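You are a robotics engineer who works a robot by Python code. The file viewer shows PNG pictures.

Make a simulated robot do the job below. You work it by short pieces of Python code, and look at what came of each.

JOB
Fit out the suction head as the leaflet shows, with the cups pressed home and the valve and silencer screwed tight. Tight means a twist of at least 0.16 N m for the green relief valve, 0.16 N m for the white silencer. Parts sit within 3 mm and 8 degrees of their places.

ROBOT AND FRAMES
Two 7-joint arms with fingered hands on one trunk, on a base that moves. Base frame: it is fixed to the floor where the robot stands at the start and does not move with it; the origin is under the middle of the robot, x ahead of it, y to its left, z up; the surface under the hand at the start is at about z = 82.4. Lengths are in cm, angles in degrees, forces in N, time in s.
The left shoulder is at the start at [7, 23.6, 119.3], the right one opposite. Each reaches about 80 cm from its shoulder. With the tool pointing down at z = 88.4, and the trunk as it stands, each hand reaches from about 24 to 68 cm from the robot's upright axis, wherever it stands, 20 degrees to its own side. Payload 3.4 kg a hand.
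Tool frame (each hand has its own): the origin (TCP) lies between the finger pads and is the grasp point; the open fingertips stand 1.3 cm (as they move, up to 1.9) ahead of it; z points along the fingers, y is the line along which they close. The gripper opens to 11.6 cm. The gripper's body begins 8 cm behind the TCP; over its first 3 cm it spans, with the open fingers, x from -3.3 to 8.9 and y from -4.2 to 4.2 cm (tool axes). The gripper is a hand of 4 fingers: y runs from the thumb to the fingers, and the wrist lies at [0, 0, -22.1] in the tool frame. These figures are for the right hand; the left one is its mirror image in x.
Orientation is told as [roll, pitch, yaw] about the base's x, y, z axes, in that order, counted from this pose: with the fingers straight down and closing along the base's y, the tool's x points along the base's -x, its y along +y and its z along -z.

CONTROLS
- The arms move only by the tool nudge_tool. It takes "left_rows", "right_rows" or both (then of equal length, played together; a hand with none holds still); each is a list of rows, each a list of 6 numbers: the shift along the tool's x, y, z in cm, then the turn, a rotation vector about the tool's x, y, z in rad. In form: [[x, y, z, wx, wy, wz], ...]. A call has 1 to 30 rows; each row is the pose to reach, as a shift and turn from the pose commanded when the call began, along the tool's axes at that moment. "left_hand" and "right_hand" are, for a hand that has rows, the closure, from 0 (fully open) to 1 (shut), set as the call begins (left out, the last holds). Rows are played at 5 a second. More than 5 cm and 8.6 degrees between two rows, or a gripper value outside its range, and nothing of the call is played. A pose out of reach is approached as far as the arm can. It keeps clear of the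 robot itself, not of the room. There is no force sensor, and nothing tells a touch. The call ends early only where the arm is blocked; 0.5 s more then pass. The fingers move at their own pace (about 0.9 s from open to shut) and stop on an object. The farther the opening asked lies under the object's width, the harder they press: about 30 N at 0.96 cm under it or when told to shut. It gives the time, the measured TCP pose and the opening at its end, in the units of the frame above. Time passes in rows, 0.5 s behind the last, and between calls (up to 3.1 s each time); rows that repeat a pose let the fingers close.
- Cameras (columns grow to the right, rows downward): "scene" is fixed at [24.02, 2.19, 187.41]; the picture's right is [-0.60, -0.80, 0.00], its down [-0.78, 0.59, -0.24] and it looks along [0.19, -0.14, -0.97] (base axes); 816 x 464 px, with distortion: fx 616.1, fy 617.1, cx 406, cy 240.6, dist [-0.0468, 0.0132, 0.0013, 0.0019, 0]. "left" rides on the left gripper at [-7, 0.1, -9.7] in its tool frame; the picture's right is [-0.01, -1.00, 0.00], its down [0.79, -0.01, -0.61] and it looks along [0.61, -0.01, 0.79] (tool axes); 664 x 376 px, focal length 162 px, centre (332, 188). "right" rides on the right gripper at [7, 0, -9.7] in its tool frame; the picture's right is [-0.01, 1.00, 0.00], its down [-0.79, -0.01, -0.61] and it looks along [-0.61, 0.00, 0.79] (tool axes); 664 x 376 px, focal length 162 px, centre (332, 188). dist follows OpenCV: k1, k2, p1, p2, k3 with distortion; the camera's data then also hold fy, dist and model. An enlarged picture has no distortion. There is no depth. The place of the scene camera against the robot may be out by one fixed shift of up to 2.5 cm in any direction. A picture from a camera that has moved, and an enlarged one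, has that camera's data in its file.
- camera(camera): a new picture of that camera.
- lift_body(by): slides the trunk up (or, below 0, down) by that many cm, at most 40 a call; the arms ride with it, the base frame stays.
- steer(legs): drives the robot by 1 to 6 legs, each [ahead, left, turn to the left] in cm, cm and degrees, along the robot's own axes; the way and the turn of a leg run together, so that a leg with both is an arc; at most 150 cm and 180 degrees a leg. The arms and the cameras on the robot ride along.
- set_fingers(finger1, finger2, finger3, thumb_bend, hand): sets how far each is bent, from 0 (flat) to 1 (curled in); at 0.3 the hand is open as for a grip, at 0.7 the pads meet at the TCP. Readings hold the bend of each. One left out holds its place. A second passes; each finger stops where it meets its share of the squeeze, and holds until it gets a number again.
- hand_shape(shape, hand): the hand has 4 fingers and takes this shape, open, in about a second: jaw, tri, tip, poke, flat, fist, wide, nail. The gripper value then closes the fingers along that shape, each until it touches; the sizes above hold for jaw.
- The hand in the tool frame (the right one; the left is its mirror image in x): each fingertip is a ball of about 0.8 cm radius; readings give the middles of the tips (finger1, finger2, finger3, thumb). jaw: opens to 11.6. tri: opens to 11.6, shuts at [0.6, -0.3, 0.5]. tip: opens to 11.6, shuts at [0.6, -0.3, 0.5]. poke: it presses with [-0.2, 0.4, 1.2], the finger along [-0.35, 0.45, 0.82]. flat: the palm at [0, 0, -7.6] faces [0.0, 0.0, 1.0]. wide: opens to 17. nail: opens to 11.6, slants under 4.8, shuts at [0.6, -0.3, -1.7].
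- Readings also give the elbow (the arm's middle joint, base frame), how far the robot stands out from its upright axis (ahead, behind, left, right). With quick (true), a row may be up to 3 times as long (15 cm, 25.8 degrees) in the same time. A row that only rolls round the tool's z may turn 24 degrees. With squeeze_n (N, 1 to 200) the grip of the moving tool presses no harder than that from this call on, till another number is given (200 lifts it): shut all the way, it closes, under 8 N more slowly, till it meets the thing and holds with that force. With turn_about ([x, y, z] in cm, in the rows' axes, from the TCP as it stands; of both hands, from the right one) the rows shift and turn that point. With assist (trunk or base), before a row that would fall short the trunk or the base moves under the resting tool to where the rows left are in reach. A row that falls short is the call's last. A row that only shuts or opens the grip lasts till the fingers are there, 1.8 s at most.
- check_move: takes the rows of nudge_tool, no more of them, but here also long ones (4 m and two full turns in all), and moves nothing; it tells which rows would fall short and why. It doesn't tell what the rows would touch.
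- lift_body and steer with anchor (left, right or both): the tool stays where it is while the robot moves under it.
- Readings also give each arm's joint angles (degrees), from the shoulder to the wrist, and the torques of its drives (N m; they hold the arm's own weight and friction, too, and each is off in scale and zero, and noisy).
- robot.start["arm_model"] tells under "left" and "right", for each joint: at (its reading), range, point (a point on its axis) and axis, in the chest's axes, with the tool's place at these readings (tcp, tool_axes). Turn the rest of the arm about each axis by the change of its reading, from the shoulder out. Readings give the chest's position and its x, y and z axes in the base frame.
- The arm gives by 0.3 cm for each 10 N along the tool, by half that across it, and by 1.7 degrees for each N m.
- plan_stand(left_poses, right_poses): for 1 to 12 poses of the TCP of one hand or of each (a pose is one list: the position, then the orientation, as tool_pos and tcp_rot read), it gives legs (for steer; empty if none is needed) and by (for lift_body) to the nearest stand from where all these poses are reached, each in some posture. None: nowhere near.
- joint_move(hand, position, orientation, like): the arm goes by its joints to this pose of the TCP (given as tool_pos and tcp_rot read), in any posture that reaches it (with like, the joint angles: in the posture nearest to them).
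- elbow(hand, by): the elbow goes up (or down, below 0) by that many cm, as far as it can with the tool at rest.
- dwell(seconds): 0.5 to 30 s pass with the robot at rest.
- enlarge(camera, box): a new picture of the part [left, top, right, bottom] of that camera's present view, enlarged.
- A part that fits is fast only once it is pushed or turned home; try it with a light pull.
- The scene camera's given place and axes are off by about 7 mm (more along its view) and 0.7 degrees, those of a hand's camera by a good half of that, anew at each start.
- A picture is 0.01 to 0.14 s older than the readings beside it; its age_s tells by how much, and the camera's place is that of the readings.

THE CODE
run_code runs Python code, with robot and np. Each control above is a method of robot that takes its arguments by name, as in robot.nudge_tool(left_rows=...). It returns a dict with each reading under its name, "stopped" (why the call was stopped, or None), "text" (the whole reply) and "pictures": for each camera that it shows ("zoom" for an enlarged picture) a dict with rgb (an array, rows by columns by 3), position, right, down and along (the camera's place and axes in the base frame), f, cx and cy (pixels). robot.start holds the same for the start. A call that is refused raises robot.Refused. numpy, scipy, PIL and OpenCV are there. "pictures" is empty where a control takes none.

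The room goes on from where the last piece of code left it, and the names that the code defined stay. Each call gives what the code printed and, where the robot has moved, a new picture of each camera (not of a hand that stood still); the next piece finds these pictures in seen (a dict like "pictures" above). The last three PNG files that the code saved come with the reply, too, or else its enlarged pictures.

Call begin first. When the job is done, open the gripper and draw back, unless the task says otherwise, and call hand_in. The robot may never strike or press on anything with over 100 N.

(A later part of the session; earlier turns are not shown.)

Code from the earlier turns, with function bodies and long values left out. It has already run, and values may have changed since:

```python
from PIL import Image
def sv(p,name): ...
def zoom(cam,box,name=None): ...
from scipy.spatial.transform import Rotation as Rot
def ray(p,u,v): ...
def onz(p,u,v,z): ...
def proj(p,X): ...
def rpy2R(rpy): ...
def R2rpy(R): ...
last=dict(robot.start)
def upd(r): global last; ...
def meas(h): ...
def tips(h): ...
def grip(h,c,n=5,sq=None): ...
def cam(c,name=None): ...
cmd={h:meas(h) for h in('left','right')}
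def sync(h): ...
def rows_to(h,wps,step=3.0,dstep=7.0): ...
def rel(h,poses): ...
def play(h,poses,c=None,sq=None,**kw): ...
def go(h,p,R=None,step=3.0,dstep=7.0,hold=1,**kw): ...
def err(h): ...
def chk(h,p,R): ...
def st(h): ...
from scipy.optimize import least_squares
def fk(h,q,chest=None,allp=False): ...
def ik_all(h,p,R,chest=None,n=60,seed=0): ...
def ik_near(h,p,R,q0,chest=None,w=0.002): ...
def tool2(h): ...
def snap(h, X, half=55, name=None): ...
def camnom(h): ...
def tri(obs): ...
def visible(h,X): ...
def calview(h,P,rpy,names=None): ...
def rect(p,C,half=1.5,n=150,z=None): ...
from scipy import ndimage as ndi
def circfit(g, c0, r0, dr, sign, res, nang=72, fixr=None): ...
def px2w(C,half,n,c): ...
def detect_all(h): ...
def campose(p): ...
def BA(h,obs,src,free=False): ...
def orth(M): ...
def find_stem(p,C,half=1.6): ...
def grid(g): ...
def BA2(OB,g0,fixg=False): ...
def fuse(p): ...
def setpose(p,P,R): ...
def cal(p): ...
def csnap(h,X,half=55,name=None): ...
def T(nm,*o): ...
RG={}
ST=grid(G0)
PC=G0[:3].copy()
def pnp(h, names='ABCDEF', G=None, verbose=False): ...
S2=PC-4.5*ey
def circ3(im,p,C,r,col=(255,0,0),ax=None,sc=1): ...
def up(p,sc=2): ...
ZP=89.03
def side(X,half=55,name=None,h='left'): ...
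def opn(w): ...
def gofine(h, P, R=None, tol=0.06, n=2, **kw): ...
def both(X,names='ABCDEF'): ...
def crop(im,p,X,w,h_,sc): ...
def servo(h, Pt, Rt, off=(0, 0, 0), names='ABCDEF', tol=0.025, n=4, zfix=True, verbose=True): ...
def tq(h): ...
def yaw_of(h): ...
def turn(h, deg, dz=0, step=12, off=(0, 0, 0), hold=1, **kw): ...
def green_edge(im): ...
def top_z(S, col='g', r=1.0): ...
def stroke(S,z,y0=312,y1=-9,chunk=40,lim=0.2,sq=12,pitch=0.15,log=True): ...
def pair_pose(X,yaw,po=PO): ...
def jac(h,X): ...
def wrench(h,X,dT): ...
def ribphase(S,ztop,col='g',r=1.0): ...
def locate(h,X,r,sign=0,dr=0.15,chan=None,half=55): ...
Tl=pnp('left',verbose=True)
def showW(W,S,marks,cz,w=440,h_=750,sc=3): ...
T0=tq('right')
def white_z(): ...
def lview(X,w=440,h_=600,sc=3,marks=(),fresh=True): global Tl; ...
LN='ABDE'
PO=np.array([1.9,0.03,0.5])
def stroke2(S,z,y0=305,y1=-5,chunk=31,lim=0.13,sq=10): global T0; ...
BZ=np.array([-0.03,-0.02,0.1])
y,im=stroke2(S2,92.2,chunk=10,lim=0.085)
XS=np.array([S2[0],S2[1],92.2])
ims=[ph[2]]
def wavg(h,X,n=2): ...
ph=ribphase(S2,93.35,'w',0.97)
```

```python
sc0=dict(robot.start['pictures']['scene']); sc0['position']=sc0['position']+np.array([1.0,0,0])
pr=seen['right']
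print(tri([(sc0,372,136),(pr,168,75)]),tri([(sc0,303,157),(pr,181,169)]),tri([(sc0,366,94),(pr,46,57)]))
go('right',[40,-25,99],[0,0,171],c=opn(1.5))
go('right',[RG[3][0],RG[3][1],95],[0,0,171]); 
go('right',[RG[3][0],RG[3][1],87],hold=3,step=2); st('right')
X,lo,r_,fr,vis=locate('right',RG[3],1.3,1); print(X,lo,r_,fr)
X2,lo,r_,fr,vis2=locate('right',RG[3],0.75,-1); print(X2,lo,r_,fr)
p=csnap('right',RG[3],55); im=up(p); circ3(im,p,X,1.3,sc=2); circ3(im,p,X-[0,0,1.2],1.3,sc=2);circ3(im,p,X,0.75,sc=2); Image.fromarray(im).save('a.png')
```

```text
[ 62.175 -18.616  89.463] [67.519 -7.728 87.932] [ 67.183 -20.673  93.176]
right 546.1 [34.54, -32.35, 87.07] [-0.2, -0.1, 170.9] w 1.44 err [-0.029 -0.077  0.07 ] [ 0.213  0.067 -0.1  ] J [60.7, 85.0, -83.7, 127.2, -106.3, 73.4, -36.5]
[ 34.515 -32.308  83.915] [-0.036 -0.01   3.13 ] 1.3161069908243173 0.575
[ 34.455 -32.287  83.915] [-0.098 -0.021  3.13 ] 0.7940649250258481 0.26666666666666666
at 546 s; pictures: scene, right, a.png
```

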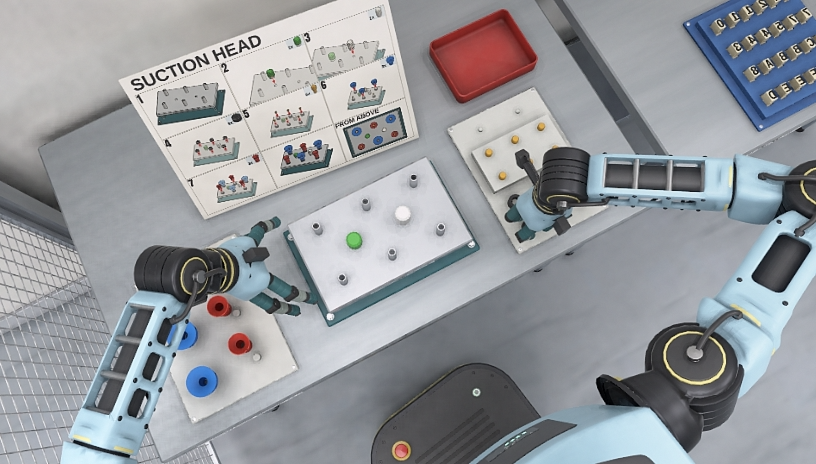

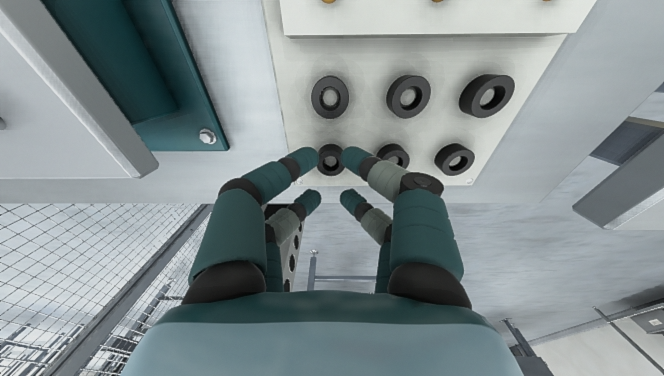

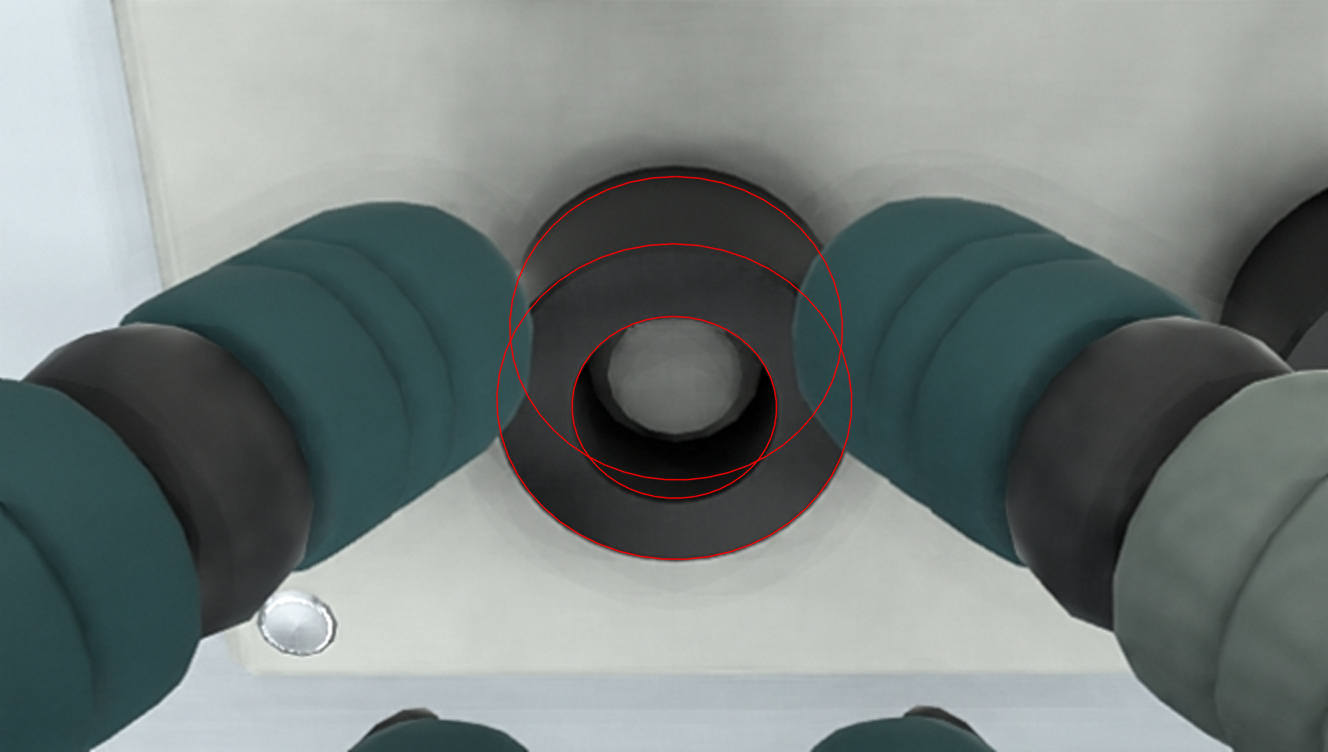

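```python
go('right',[RG[3][0],RG[3][1],84.6],hold=2,step=1); T0=tq('right')
for z in(84.3,84.15,84.05):
    go('right',[RG[3][0],RG[3][1],z],hold=2,step=0.2); p=csnap('right',RG[3],55)
    print(z,p['T'][0],wrench('right',RG[3],tq('right')-T0))
X,lo,r_,fr,vis=locate('right',RG[3],1.3,1); print(X,lo,r_,fr)
Image.fromarray(np.vstack([p['rgb']])).save('a.png')
```

```text
84.3 [ 34.485 -32.321  84.341] [-0.457  0.012  1.122  0.039]
84.15 [ 34.553 -32.389  84.244] [-0.506  0.134  0.129  0.049]
84.05 [ 34.549 -32.389  84.228] [-0.856 -0.497 -1.847  0.077]
[ 34.492 -32.32   83.915] [-0.068 -0.058  0.313] 1.3263810088986425 0.8416666666666667
at 549 s; pictures: scene, right, a.png
```

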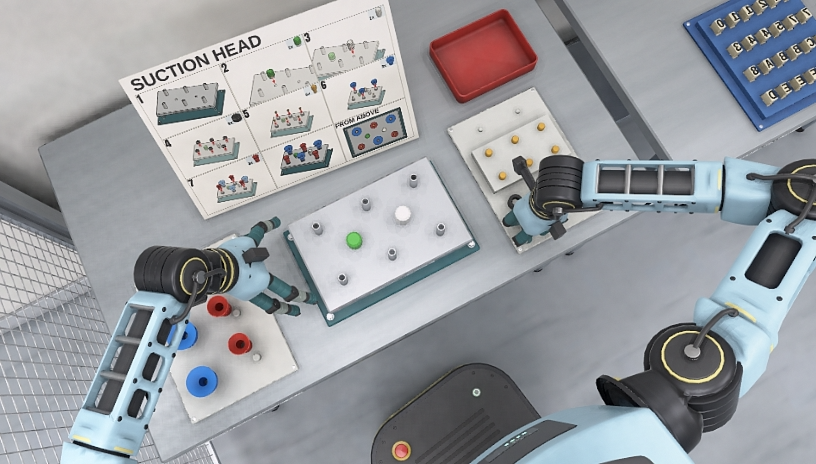

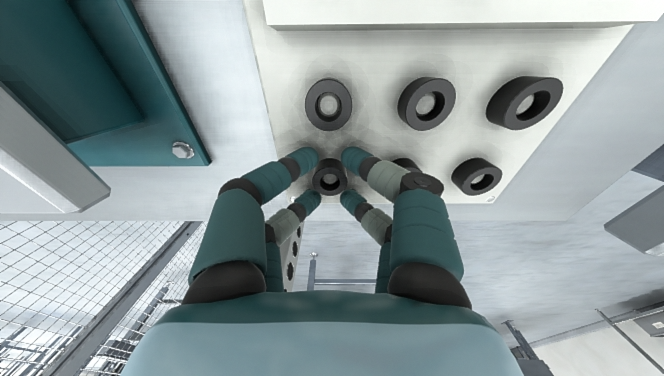

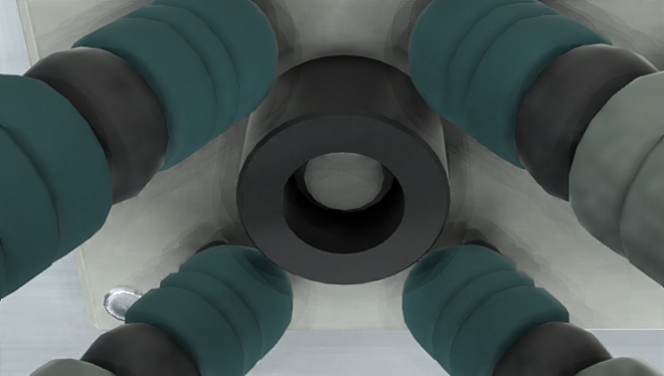

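```python
go('right',cmd['right'][0]+[0,0,0.12],hold=1)
grip('right',1.0,5,sq=12); print(tips('right'))
go('right',cmd['right'][0]+[0,0,1.6],step=0.4,hold=2)
def toolpic(h,o,half=55):
    # picture with the camera's pose given in the tool frame
    P,R=meas(h); p=snap(h,P+R@np.array(o,float),half); return setpose(p,np.zeros(3),np.eye(3))
def fit_circle3(p,C,rs,signs,ax=(0,0,1),dr=0.12,free_r=False,chan=None,fit_tilt=False,arcs=None,ret=False):
    # fit a circle set (shared centre, known radii) in 3D to picture edges; returns centre
    g=p['rgb'].astype('f4'); g=g.mean(2) if chan is None else chan(g); g=np.log(np.maximum(g,0)+25)*60 if chan is None else g
    C=np.array(C,float); ang=np.arange(120)*2*np.pi/120
    ax=np.array(ax,float); u=np.cross(ax,[0,1,0.001]); u/=np.linalg.norm(u); v=np.cross(ax,u)
    def P2(X):
        d=X-p['position']; z=d@p['along']; return np.stack([p['cx']+p['f']*(d@p['right'])/z,p['cy']+p['f']*(d@p['down'])/z],-1)
    for it in range(3):
        E=[]
        for r,sg in zip(rs,signs):
            rr=np.arange(r-dr,r+dr,0.004); dirs=np.cos(ang)[:,None]*u+np.sin(ang)[:,None]*v
            uv=P2(C+dirs[:,None,:]*rr[None,:,None]); I=ndi.map_coordinates(g,[uv[...,1],uv[...,0]],order=1,mode='nearest')
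            G=ndi.gaussian_filter1d(I,3,axis=1,order=1); G=G*sg if sg else np.abs(G)
            k=G.argmax(1); w=G.max(1); ok=(k>1)&(k<len(rr)-2)&(w>0.12)
            for i in np.where(ok)[0]: E.append((r,*ray(p,*uv[i,k[i]])[1]))
        E=np.array(E)
        if len(E)<15: return C,0
        def f(x):
            t=((x-p['position'])@ax)/(E[:,1:]@ax); X=p['position']+E[:,1:]*t[:,None]
            return np.linalg.norm(X-x,axis=1)-E[:,0]
        if free_r: s=least_squares(f,C,loss='cauchy',f_scale=0.008); C=s.x
        else:
            s=least_squares(lambda y:f(C+y[0]*u+y[1]*v),[0,0],loss='cauchy',f_scale=0.008); C=C+s.x[0]*u+s.x[1]*v
        dr=max(dr*0.6,0.05)
    return C,(np.abs(s.fun)<0.012).sum()/(120*len(rs))
p=toolpic('right',[0,0,0.15])
C,q=fit_circle3(p,[0,0,0.13],[1.3,0.75],[0,0],free_r=True); print(C,q)
C2,q=fit_circle3(p,[0,0,0.13],[1.3,0.75],[0,0]); print(C2,q)
im=up(p); circ3(im,p,C,1.3,sc=2); circ3(im,p,C,0.75,sc=2); Image.fromarray(im).save('a.png')
```

```text
[[ 1.86  0.59  0.36]
 [-1.96  0.6   0.4 ]
 [-1.91 -0.51  0.37]
 [ 1.88 -0.38  0.42]]
[-0.044  0.024  0.005] 0.6375
[-0.127  0.017  0.13 ] 0.4791666666666667
at 553 s; pictures: scene, right, a.png
```

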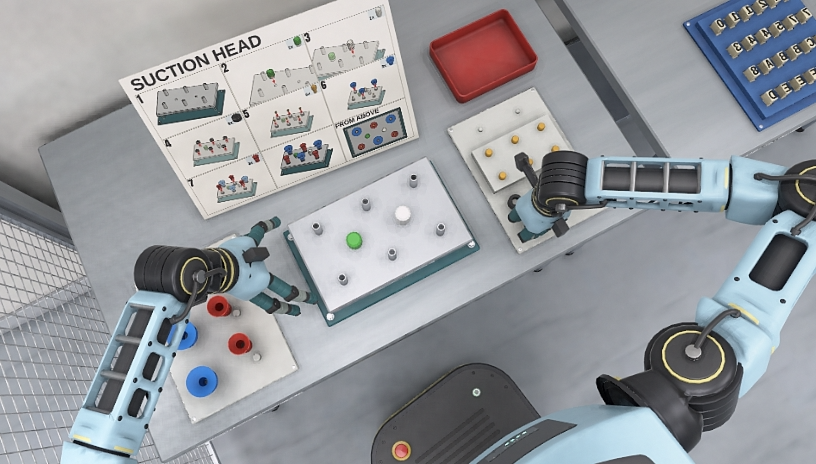

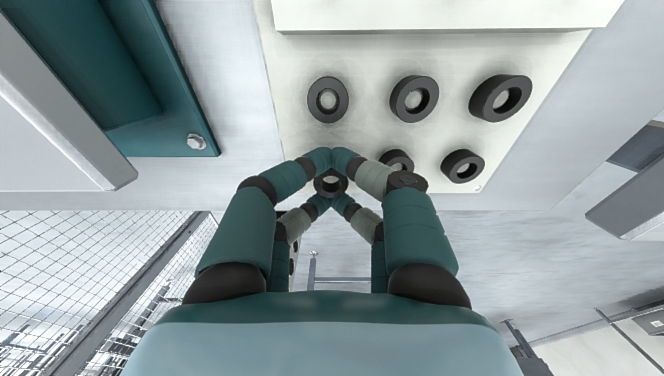

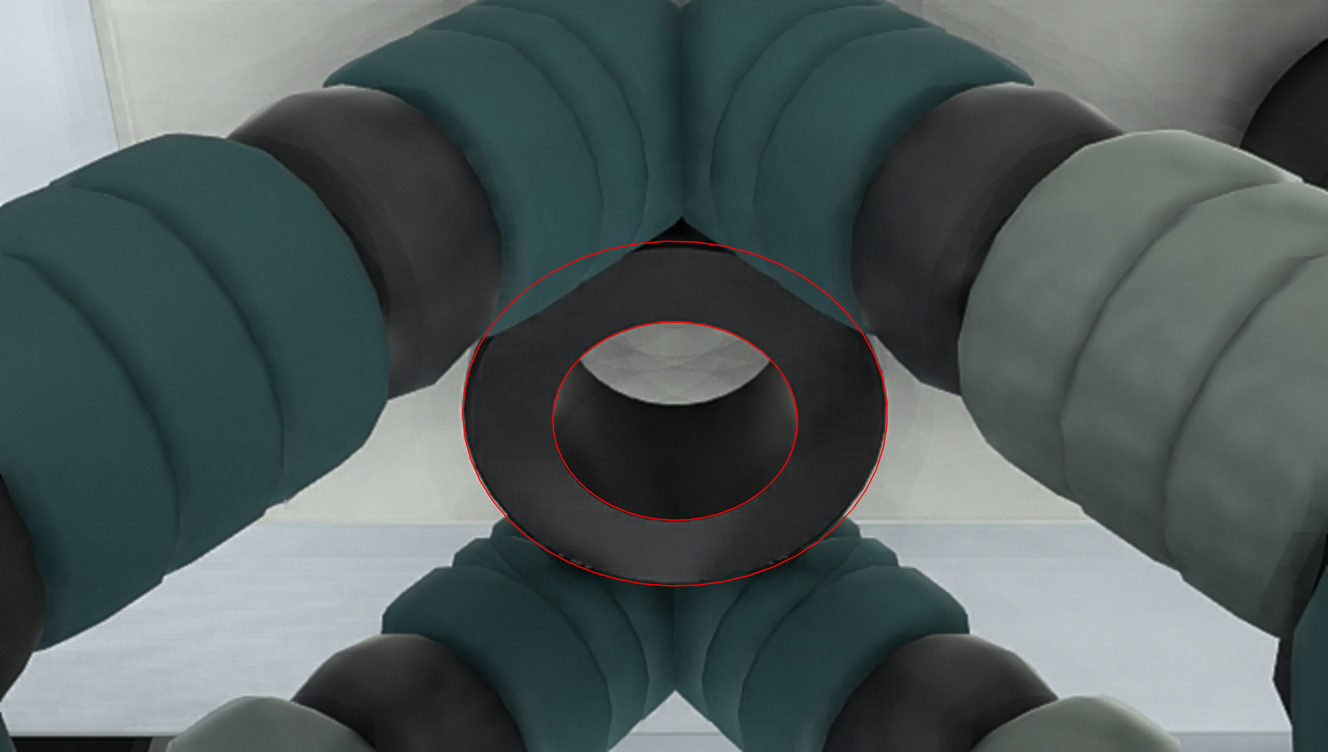

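```python
go('left',[52,14,97.5],[0,28,81],hold=1)
go('right',[RG[3][0],RG[3][1],97],step=2)
OFF=np.array([-0.02,0.02,1.42])
n='C'
go('right',[ST[n][0],ST[n][1],97],step=2.5)
go('right',ST[n]+[0,0,1.42+0.4],step=1,hold=3)
P,R,e=servo('right',ST[n]+[0,0,0.3],[0,0,171],OFF,tol=0.03,n=3)
im=lview(ST[n]+[0,0,0.5],600,500,4,marks=[(P+R@OFF,1.3),(ST[n],0.62)])
Image.fromarray(im).save('a.png')
p=toolpic('right',[0,0,0.15]); print(fit_circle3(p,[0,0,0.05],[1.3,0.75],[0,0],free_r=True))
```

```text
servo 0 [ 0.074  0.009 -0.153] [-0.022  0.017  0.015]
  servo 1 [-0.034  0.005  0.025] [-0.079  0.044  0.039]
  servo 2 [-0.034 -0.003  0.021] [-0.029 -0.002  0.019]
  servo 3 [ 0.075 -0.067  0.004] [-0.099  0.059 -0.006]
(array([-0.076,  0.027,  0.081]), np.float64(0.4875))
at 562 s; pictures: scene, right, left, a.png
```

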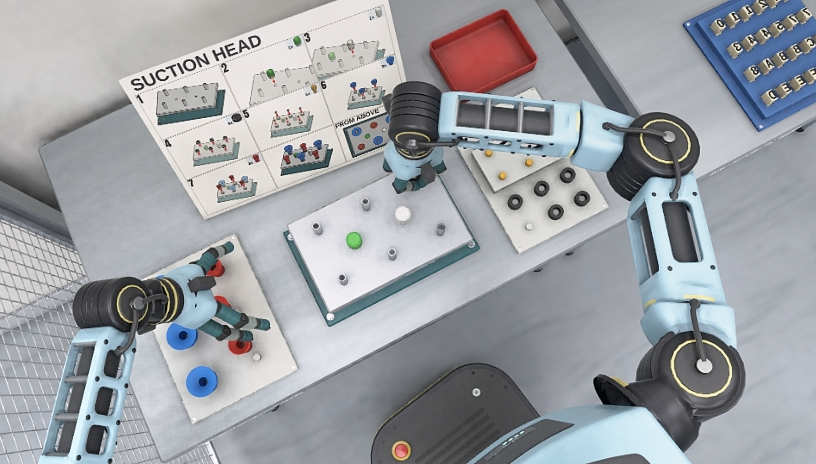

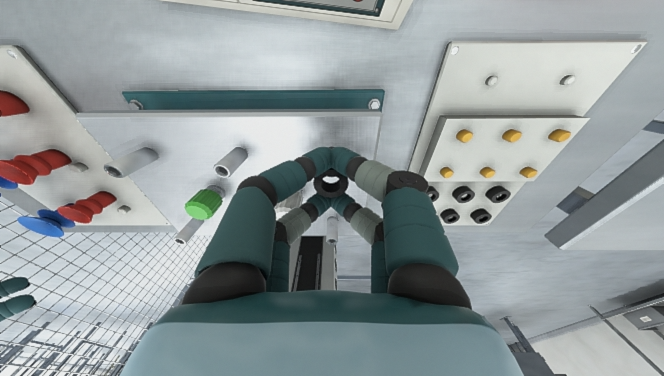

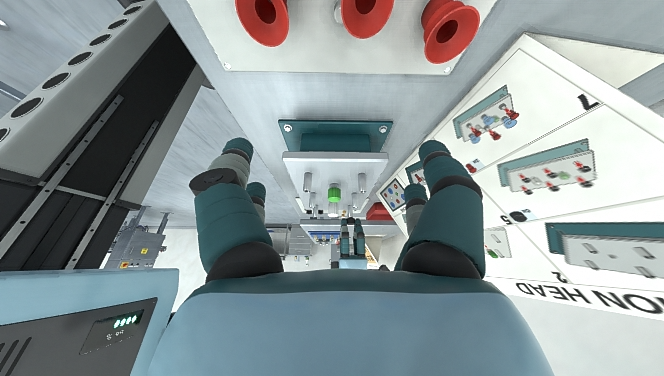

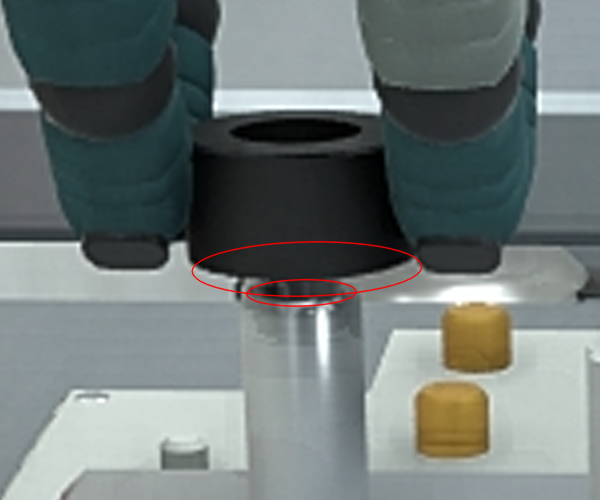

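```python
def servo(h,Pt,Rt,off=(0,0,0),names='ABCDEF',tol=0.03,n=4,lift=0.6,verbose=True,pose=None):
    if np.ndim(Rt)==1: Rt=rpy2R(Rt)
    for i in range(n+1):
        P,R=pose() if pose else pnp(h,names); e=np.array(Pt)-(P+R@np.array(off)); er=Rot.from_matrix(Rt@R.T).as_rotvec()
        if verbose: print('  servo',i,e,np.degrees(er).round(1))
        if (np.linalg.norm(e[:2])<tol and abs(e[2])<0.12) or i==n: break
        if np.degrees(np.linalg.norm(er[:2]))<0.6: er=er*0
        Rn=Rot.from_rotvec(er).as_matrix(); tg=cmd[h][0]+e*(1 if i==0 else 0.8)-(Rn@R@np.array(off)-R@np.array(off)); Rc=Rn@cmd[h][1]
        play(h,[(tg+[0,0,lift],Rc)]*2+[(tg+[0,0,lift*.5],Rc)]+[(tg,Rc)]*3)
    return P,R,e
OFF=np.array([0.01,0.02,1.22])
go('right',cmd['right'][0]+[0.05,-0.04,0.4],hold=1); go('right',cmd['right'][0]+[0,0,-0.6],step=0.3,hold=2)
P,R,e=servo('right',ST[n]+[0,0,0.3],[0,0,171],OFF,tol=0.03,n=3)
ims=[lview(ST[n]+[0,0,0],440,600,4)]; T0=tq('right')
go('right',cmd['right'][0]-[0,0,0.8],step=0.15,hold=2); P,R=pnp('right'); print(P+R@OFF-ST[n],wrench('right',ST[n],tq('right')-T0))
ims.append(lview(ST[n]+[0,0,0],440,600,4))
p=toolpic('right',[0,0,0.15]); print(fit_circle3(p,[0,0,0.05],[1.3,0.75],[0,0],free_r=True))
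Image.fromarray(np.hstack(ims)).save('a.png'); sv(p,'b.png')
```

```text
servo 0 [ 0.013  0.046 -0.044] [-0.1  0.1  0. ]
  servo 1 [-0.049  0.015 -0.078] [-0. -0.  0.]
  servo 2 [-0.025 -0.032  0.031] [-0.1  0.   0. ]
  servo 3 [-0.013 -0.085  0.049] [-0.1 -0.   0. ]
[-0.056 -0.003 -0.595] [-0.074 -0.059 -0.083  0.009]
(array([-0.071,  0.03 ,  0.055]), np.float64(0.6041666666666666))
at 569 s; pictures: scene, right, a.png, b.png
```

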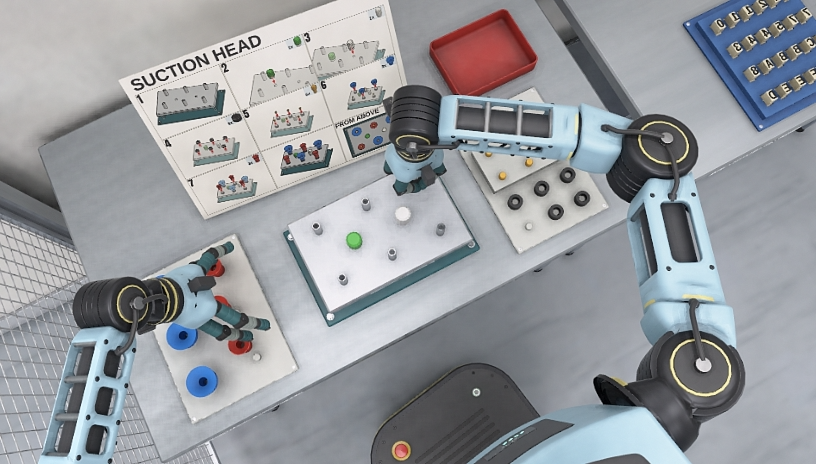

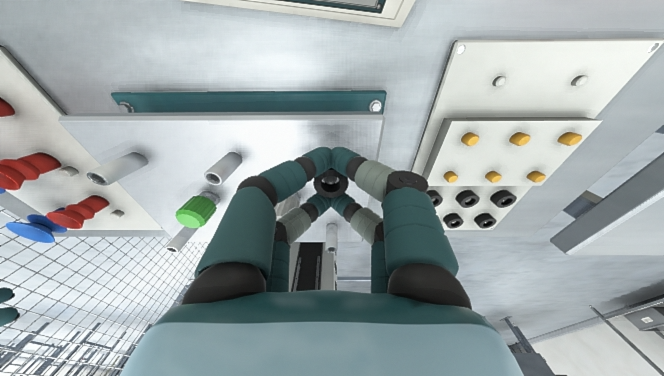

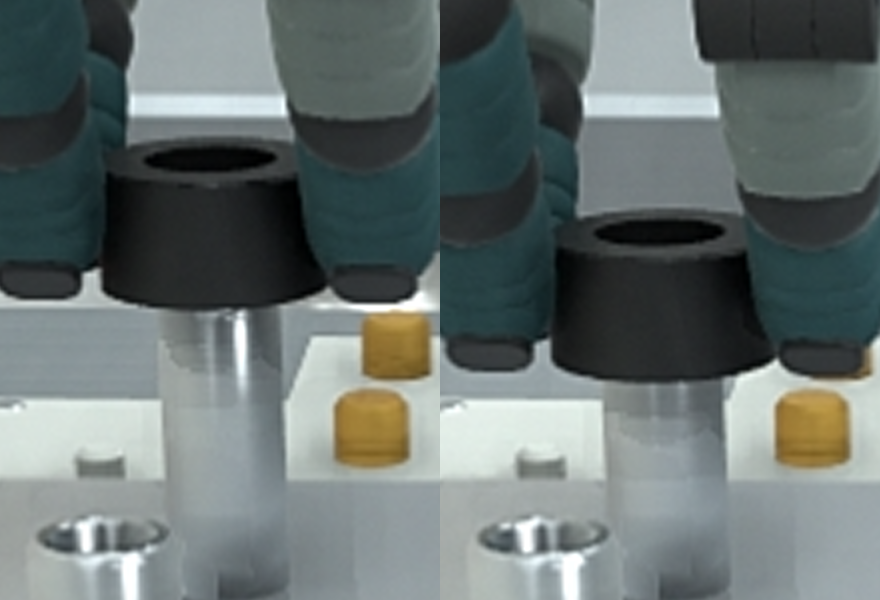

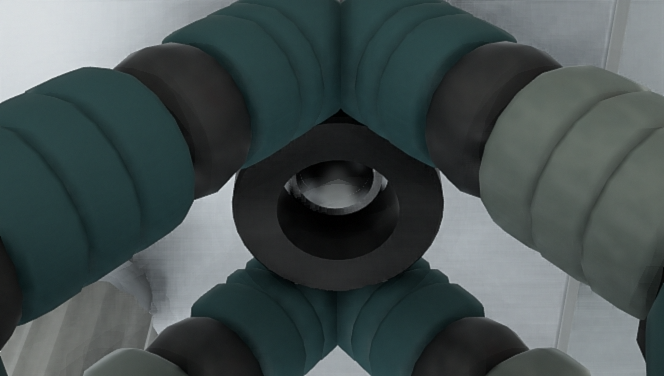

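```python
P,R=pnp('right'); dz=P[2]-90.6
go('right',cmd['right'][0]-[0,0,dz],step=0.4,hold=2); print(pnp('right')[0],wrench('right',ST[n],tq('right')-T0))
grip('right',opn(1.2),3)
go('right',cmd['right'][0]+[0,0,7],step=1.5,hold=1)
Tr=pnp('right'); p=setpose(snap('right',ST[n]-[0,0,2],55),*Tr); im=up(p)
circ3(im,p,[*ST[n][:2],ZP+1.2],1.3,sc=2); Image.fromarray(im).save('a.png')
print(fit_circle3(p,[*ST[n][:2],ZP+1.2],[1.3],[0],free_r=True))
```

```text
[ 51.699 -19.289  90.637] [-0.251 -0.243 -0.059 -0.   ]
(array([ 51.628, -19.358,  90.217]), np.float64(0.7166666666666667))
at 574 s; pictures: scene, right, a.png
```

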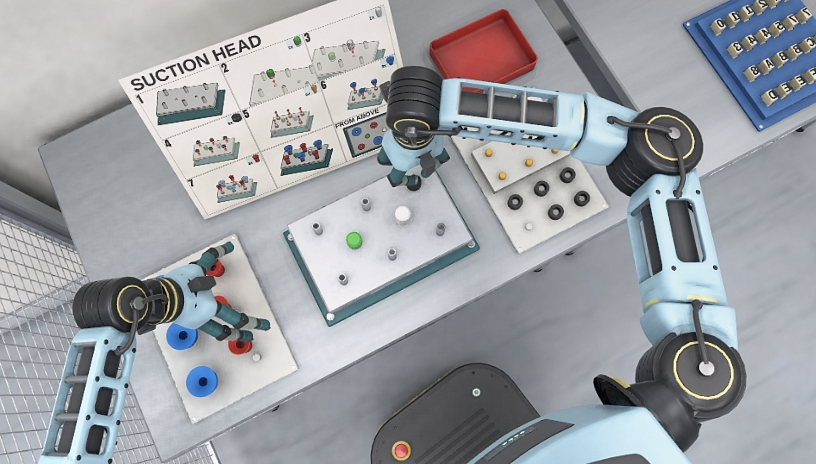

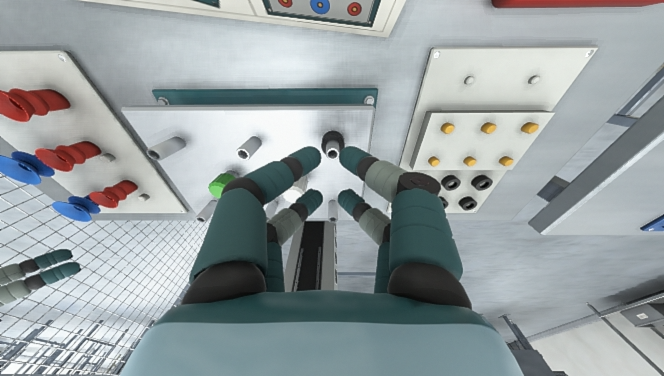

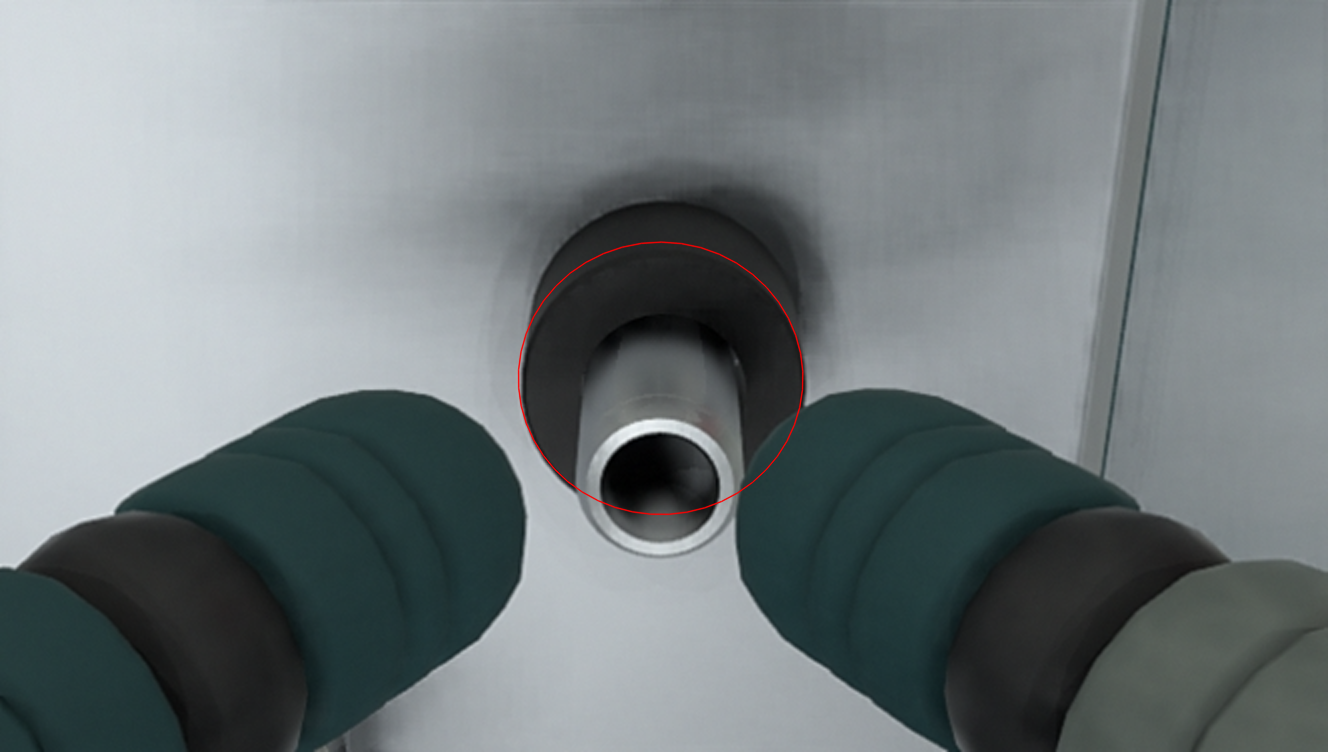

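```python
def ring_in_hand():
    p=toolpic('right',[0,0,0.15]); C,q=fit_circle3(p,[-0.05,0.02,0.05],[1.3,0.75],[0,0],dr=0.2); return C,q,p
def pick_ring(i):
    h='right'; X=np.array([RG[i][0],RG[i][1],84.15])
    go(h,[cmd[h][0][0],cmd[h][0][1],97.5],c=opn(1.5),hold=0)
    go(h,[X[0],X[1],97],[0,0,171],hold=0); go(h,[X[0],X[1],85.9],step=2,hold=3)
    p=csnap(h,X,55); C,q=fit_circle3(p,X,[1.3,0.75],[0,0],dr=0.25); d=C-p['T'][0]; print('ring',i,C,q,d)
    assert q>0.3 and np.linalg.norm(d[:2])<0.4
    go(h,[cmd[h][0][0]+d[0],cmd[h][0][1]+d[1],84.5],step=0.5,hold=2); T0=tq(h)
    z=csnap(h,X,55)['T'][0][2]
    go(h,cmd[h][0]+[0,0,84.15-z],step=0.15,hold=2); print(' touch',z,wrench(h,X,tq(h)-T0),meas(h)[0])
    go(h,cmd[h][0]+[0,0,0.1],hold=1)
    grip(h,1.0,5,sq=12)
    go(h,cmd[h][0]+[0,0,1.6],step=0.4,hold=1)
    C,q,p=ring_in_hand(); print(' in hand',C,q)
    assert q>0.3 and np.linalg.norm(C[:2]-[-0.06,0.02])<0.2
    return p['rgb']
def place_ring(n):
    h='right'; OFF=np.array([0.01,0.02,1.22])
    go(h,[cmd[h][0][0],cmd[h][0][1],97.5],step=2,hold=0)
    go(h,[ST[n][0],ST[n][1],97.5],step=2.5,hold=0)
    go(h,ST[n]+[0,0,1.22+0.35],step=1,hold=3)
    P,R,e=servo(h,ST[n]+[0,0,0.35],[0,0,171],OFF,tol=0.05,n=4)
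    C0,q,p=ring_in_hand(); T0=tq(h)
    go(h,cmd[h][0]-[0,0,0.75],step=0.15,hold=2); C1,q,p=ring_in_hand(); w=wrench(h,ST[n],tq(h)-T0); print(' on',n,C0,C1,q,w)
    assert np.linalg.norm(C1-C0)<0.1 and q>0.3 and w[2]>-3.5
    P,R=pnp(h); go(h,cmd[h][0]-[0,0,P[2]-90.62],step=0.4,hold=2); print(' down',wrench(h,ST[n],tq(h)-T0))
    grip(h,opn(1.2),3)
    go(h,cmd[h][0]+[0,0,7],step=1.5,hold=1)
    return csnap(h,ST[n]-[0,0,2],55)['rgb']
ims=[]
for i,n in[(4,'F'),(5,'B')]:
    a=pick_ring(i); b=place_ring(n); ims.append(np.hstack([a,b]))
Image.fromarray(np.vstack(ims)).save('a.png')
```

```text
ring 4 [ 33.796 -37.78   84.15 ] 0.5083333333333333 [ 0.125  0.03  -1.788]
 touch 84.60809685434864 [-0.31   0.83  -1.533  0.01 ] [ 33.79 -37.89  84.17]
 in hand [-0.033 -0.001  0.05 ] 0.5625
  servo 0 [-0.028  0.055 -0.022] [-0.1  0.1 -0. ]
  servo 1 [-0.005 -0.027 -0.031] [-0.1  0.1 -0. ]
 on F [-0.023  0.001  0.05 ] [-0.022  0.003  0.05 ] 0.525 [-0.248 -0.054  1.127  0.018]
 down [-0.2    0.327  0.569 -0.011]
ring 5 [ 32.854 -43.106  84.15 ] 0.48333333333333334 [ 0.063  0.21  -1.817]
 touch 84.59944642864735 [-0.712  0.046 -1.473  0.031] [ 32.96 -43.07  84.12]
 in hand [-0.053  0.052  0.05 ] 0.6333333333333333
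  servo 0 [ 0.072  0.099 -0.05 ] [-0.1  0.   0.1]
  servo 1 [-0.018 -0.008 -0.051] [-0.1  0.1  0. ]
 on B [-0.041  0.053  0.05 ] [-0.042  0.052  0.05 ] 0.5458333333333333 [ 0.017  0.337 -0.914  0.06 ]
 down [ 0.148  0.101 -0.826  0.01 ]
at 625 s; pictures: scene, right, a.png
```

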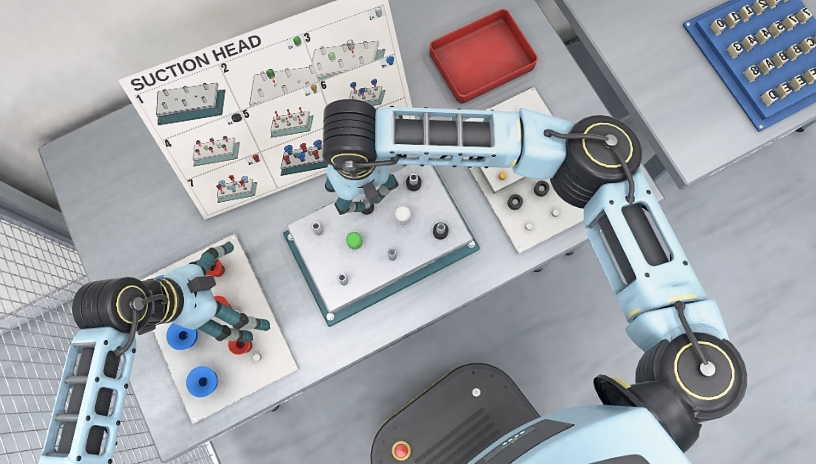

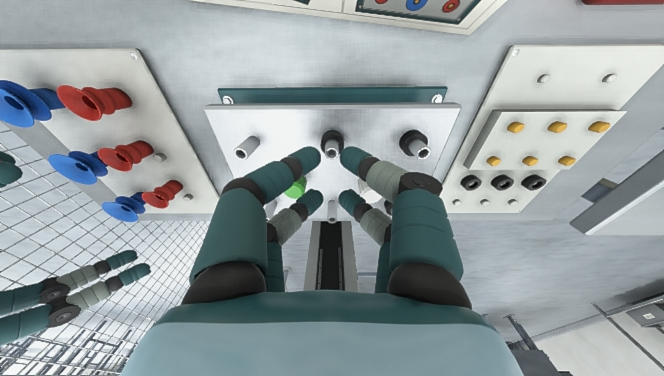

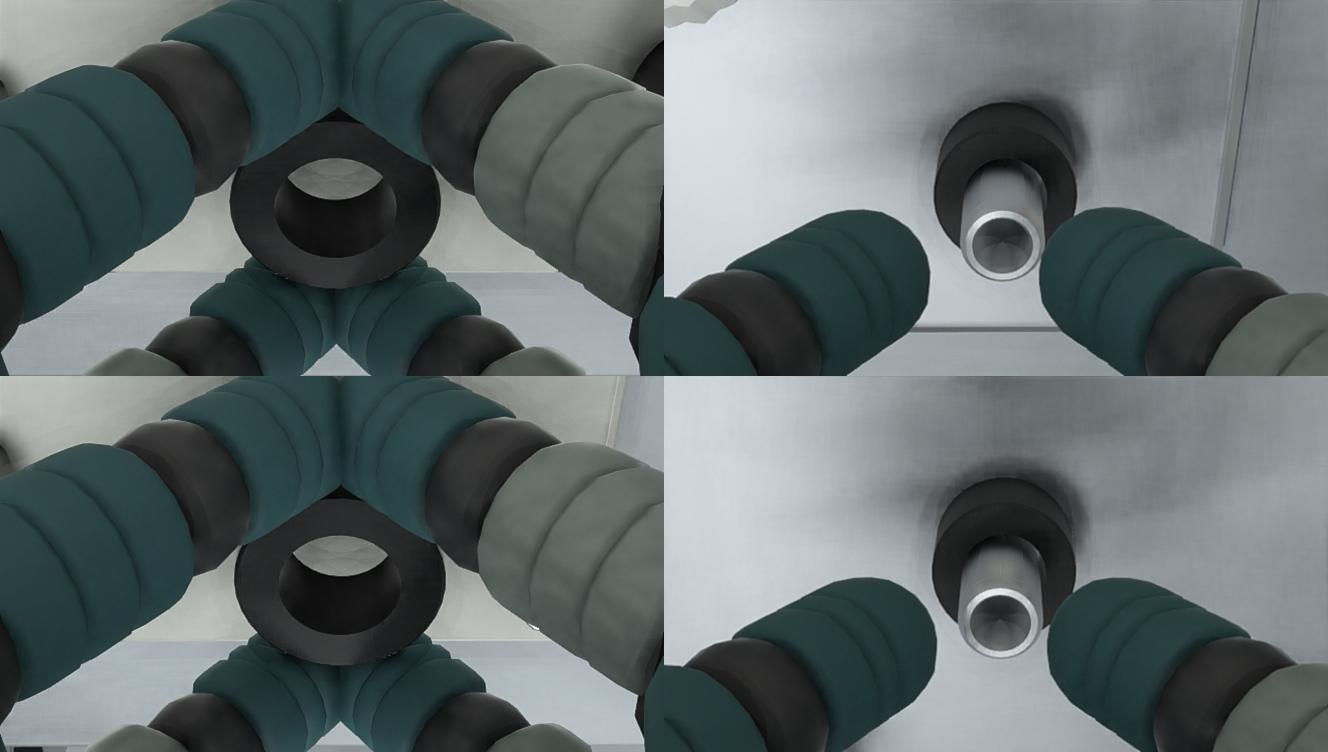

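```python
ims=[]
for i,n in[(0,'E'),(1,'A'),(2,'D')]:
    a=pick_ring(i); b=place_ring(n); ims.append(np.hstack([a,b]))
Image.fromarray(np.vstack(ims)).save('a.png')
```

```text
ring 0 [ 39.557 -33.163  84.15 ] 0.49583333333333335 [ 0.106  0.043 -1.91 ]
 touch 84.62210832557192 [-0.483 -0.256 -1.376  0.029] [ 39.57 -33.08  84.25]
 in hand [-0.082  0.063  0.05 ] 0.5041666666666667
  servo 0 [ 0.049 -0.165 -0.138] [-0.1  0.   0.1]
  servo 1 [0.024 0.1   0.01 ] [-0.1  0.1  0. ]
  servo 2 [-0.044  0.171  0.033] [-0.1  0.1  0. ]
  servo 3 [-0.055  0.013 -0.035] [-0.1  0.1  0.1]
  servo 4 [-0.003  0.019  0.027] [-0.1  0.1  0. ]
 on E [-0.066  0.052  0.05 ] [-0.066  0.053  0.05 ] 0.525 [ 0.119 -0.082 -0.25   0.089]
 down [-0.772  0.363 -0.153  0.02 ]
ring 1 [ 38.619 -38.465  84.15 ] 0.48333333333333334 [ 0.102  0.053 -1.75 ]
 touch 84.49437793301809 [-0.321  0.151  0.967 -0.   ] [ 38.74 -38.46  84.24]
 in hand [ 0.043 -0.02   0.05 ] 0.39166666666666666
  servo 0 [-0.119  0.008  0.002] [-0.   0.1  0. ]
  servo 1 [ 0.09  -0.006 -0.13 ] [-0.   0.1  0. ]
  servo 2 [ 0.058 -0.031 -0.009] [-0.   0.1  0. ]
  servo 3 [ 0.009  0.005 -0.007] [-0.   0.1  0. ]
 on A [ 0.057 -0.018  0.05 ] [ 0.058 -0.027  0.05 ] 0.37916666666666665 [ 0.098  0.051 -0.306 -0.04 ]
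 down [ 0.26  -0.279 -0.594 -0.04 ]
ring 2 [ 37.756 -43.968  84.15 ] 0.4708333333333333 [ 0.185  0.166 -1.751]
 touch 84.58062131872781 [-0.192  0.369 -0.551  0.011] [ 37.83 -43.88  84.23]
 in hand [-0.012 -0.041  0.05 ] 0.5208333333333334
  servo 0 [-0.067  0.06   0.03 ] [-0.1  0.   0. ]
  servo 1 [ 0.015  0.019 -0.106] [-0.1  0.   0.1]
 on D [ 0.008 -0.035  0.05 ] [ 0.002 -0.038  0.05 ] 0.5458333333333333 [-0.042  0.054 -0.379 -0.01 ]
 down [-0.506  0.647 -0.806  0.039]
at 713 s; pictures: scene, right, a.png
```

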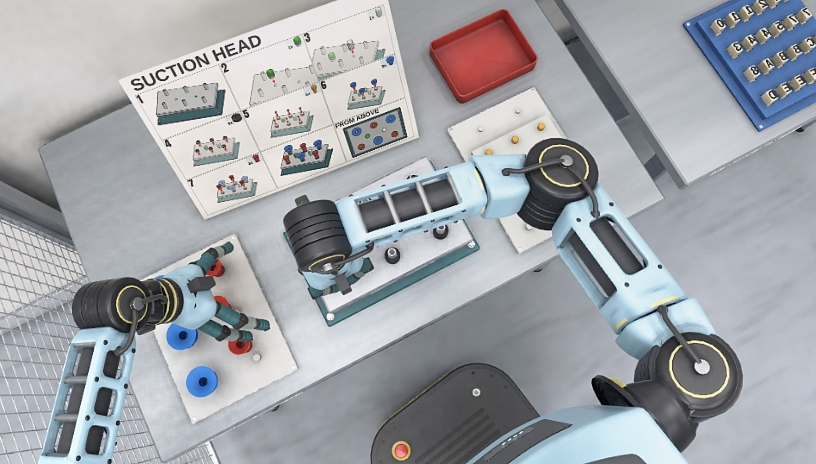

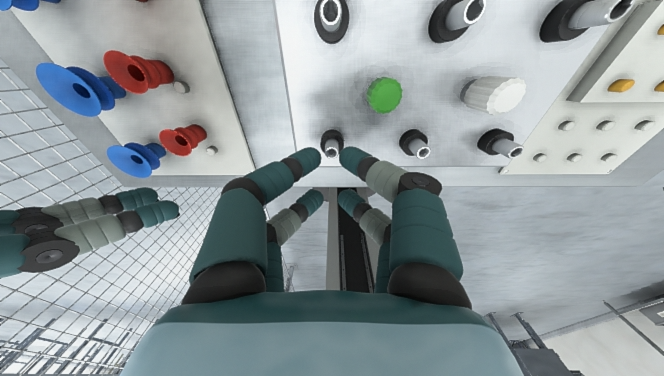

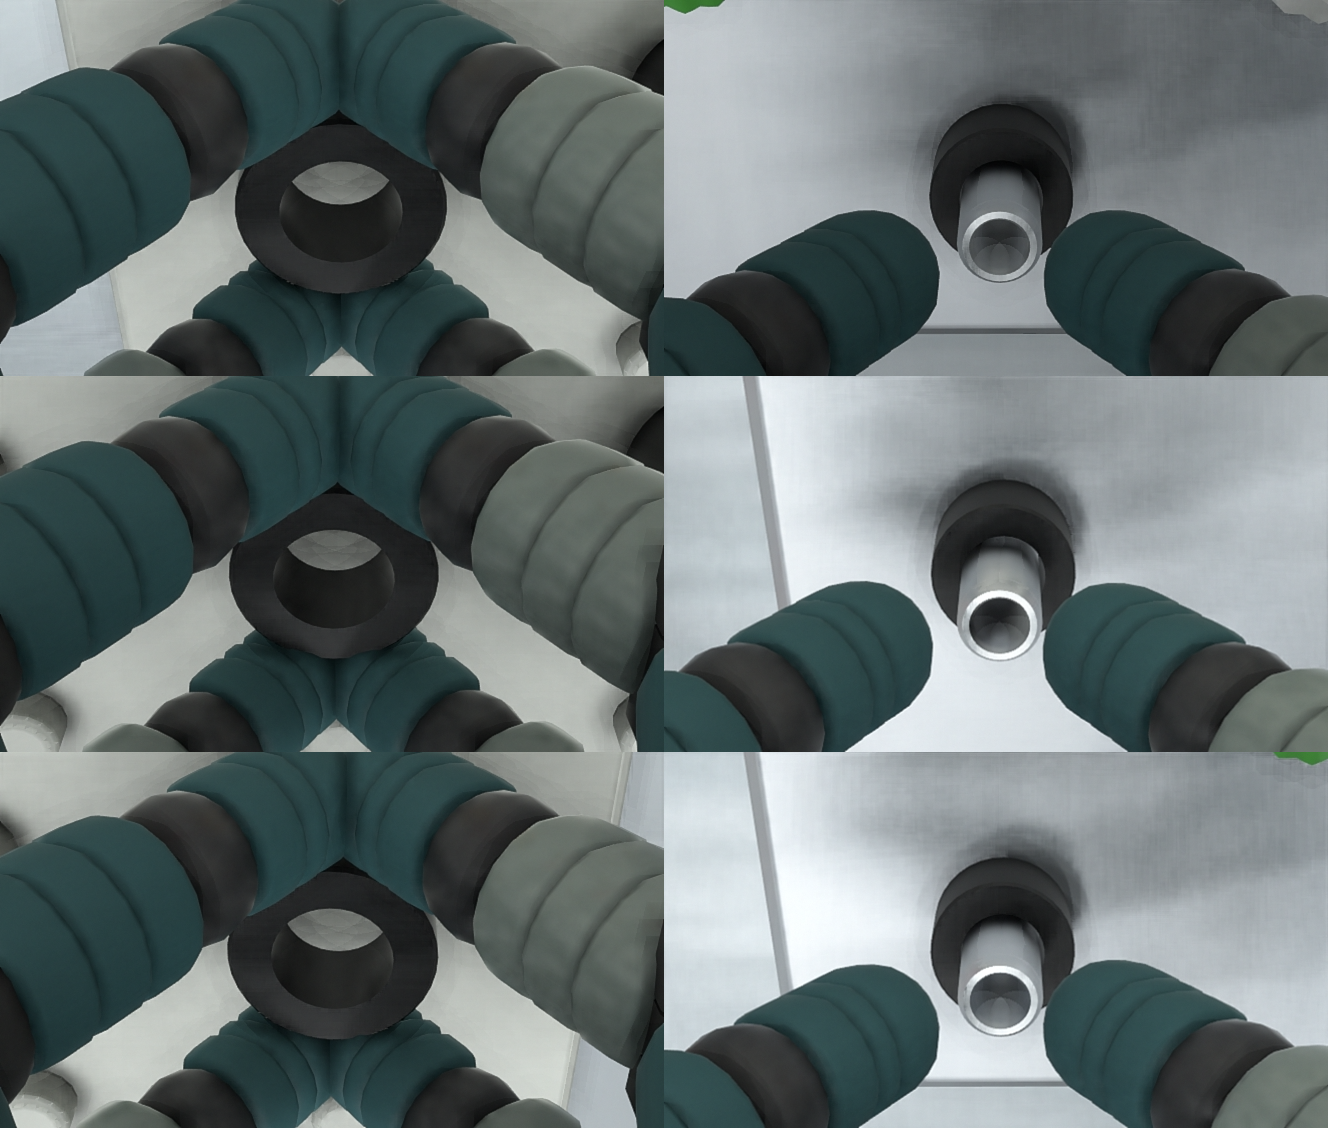

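```python
go('right',[49,-3,97],[0,0,81],hold=2)
Tl=pnp('left',verbose=True)
pl=setpose(snap('left',PC-[0,0,1],55),*Tl); im=up(pl)
for n in 'ABCDEF':
    circ3(im,pl,[*ST[n][:2],ZP],1.3,sc=2)
Image.fromarray(im[::-1,::-1]).save('b.png')
ims=[]
for shp,ws in(('nail',(2.4,1.2)),('tip',(1.2,))):
    upd(robot.hand_shape(shape=shp,hand='right'))
    for w in ws:
        grip('right',opn(w),4); P,R=meas('right'); print(shp,last['right_width'],tips('right').tolist(),last['right_bend'])
        X=P+R@[-1.9,0,-0.5]; pl=setpose(snap('left',X,55),*Tl); im=up(pl,2)
        for t in tips('right')[[1,2]]:
            Y=P+R@t; circ3(im,pl,Y,0.8,ax=Y-pl['position'],sc=2)
        ims.append(crop(im,pl,X,660,440,2)[::-1,::-1])
ims.append(ims[0]*0)
Image.fromarray(np.vstack([np.hstack(ims[:2]),np.hstack(ims[2:])])).save('a.png')
```

```text
pnp left ['A', 'D', 'E'] [ 0.004 -0.059  0.077] [-0.033 -0.036  0.021] res 0.0020117051877164283
nail 2.37 [[1.84, 1.89, -1.7], [-1.88, 1.97, -1.69], [-1.93, -1.99, -1.67], [1.88, -1.98, -1.69]] [0.67, 0.67, 0.67, 0.48]
nail 1.25 [[1.96, 1.4, -1.63], [-1.86, 1.4, -1.83], [-1.97, -1.4, -1.8], [1.94, -1.34, -1.69]] [0.71, 0.72, 0.72, 0.48]
tip 1.11 [[1.95, 1.4, 0.47], [-1.9, 1.37, 0.47], [-1.92, -1.42, 0.55], [1.88, -1.44, 0.54]] [0.66, 0.66, 0.66, 0.66]
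at 725 s; pictures: scene, right, b.png, a.png
```

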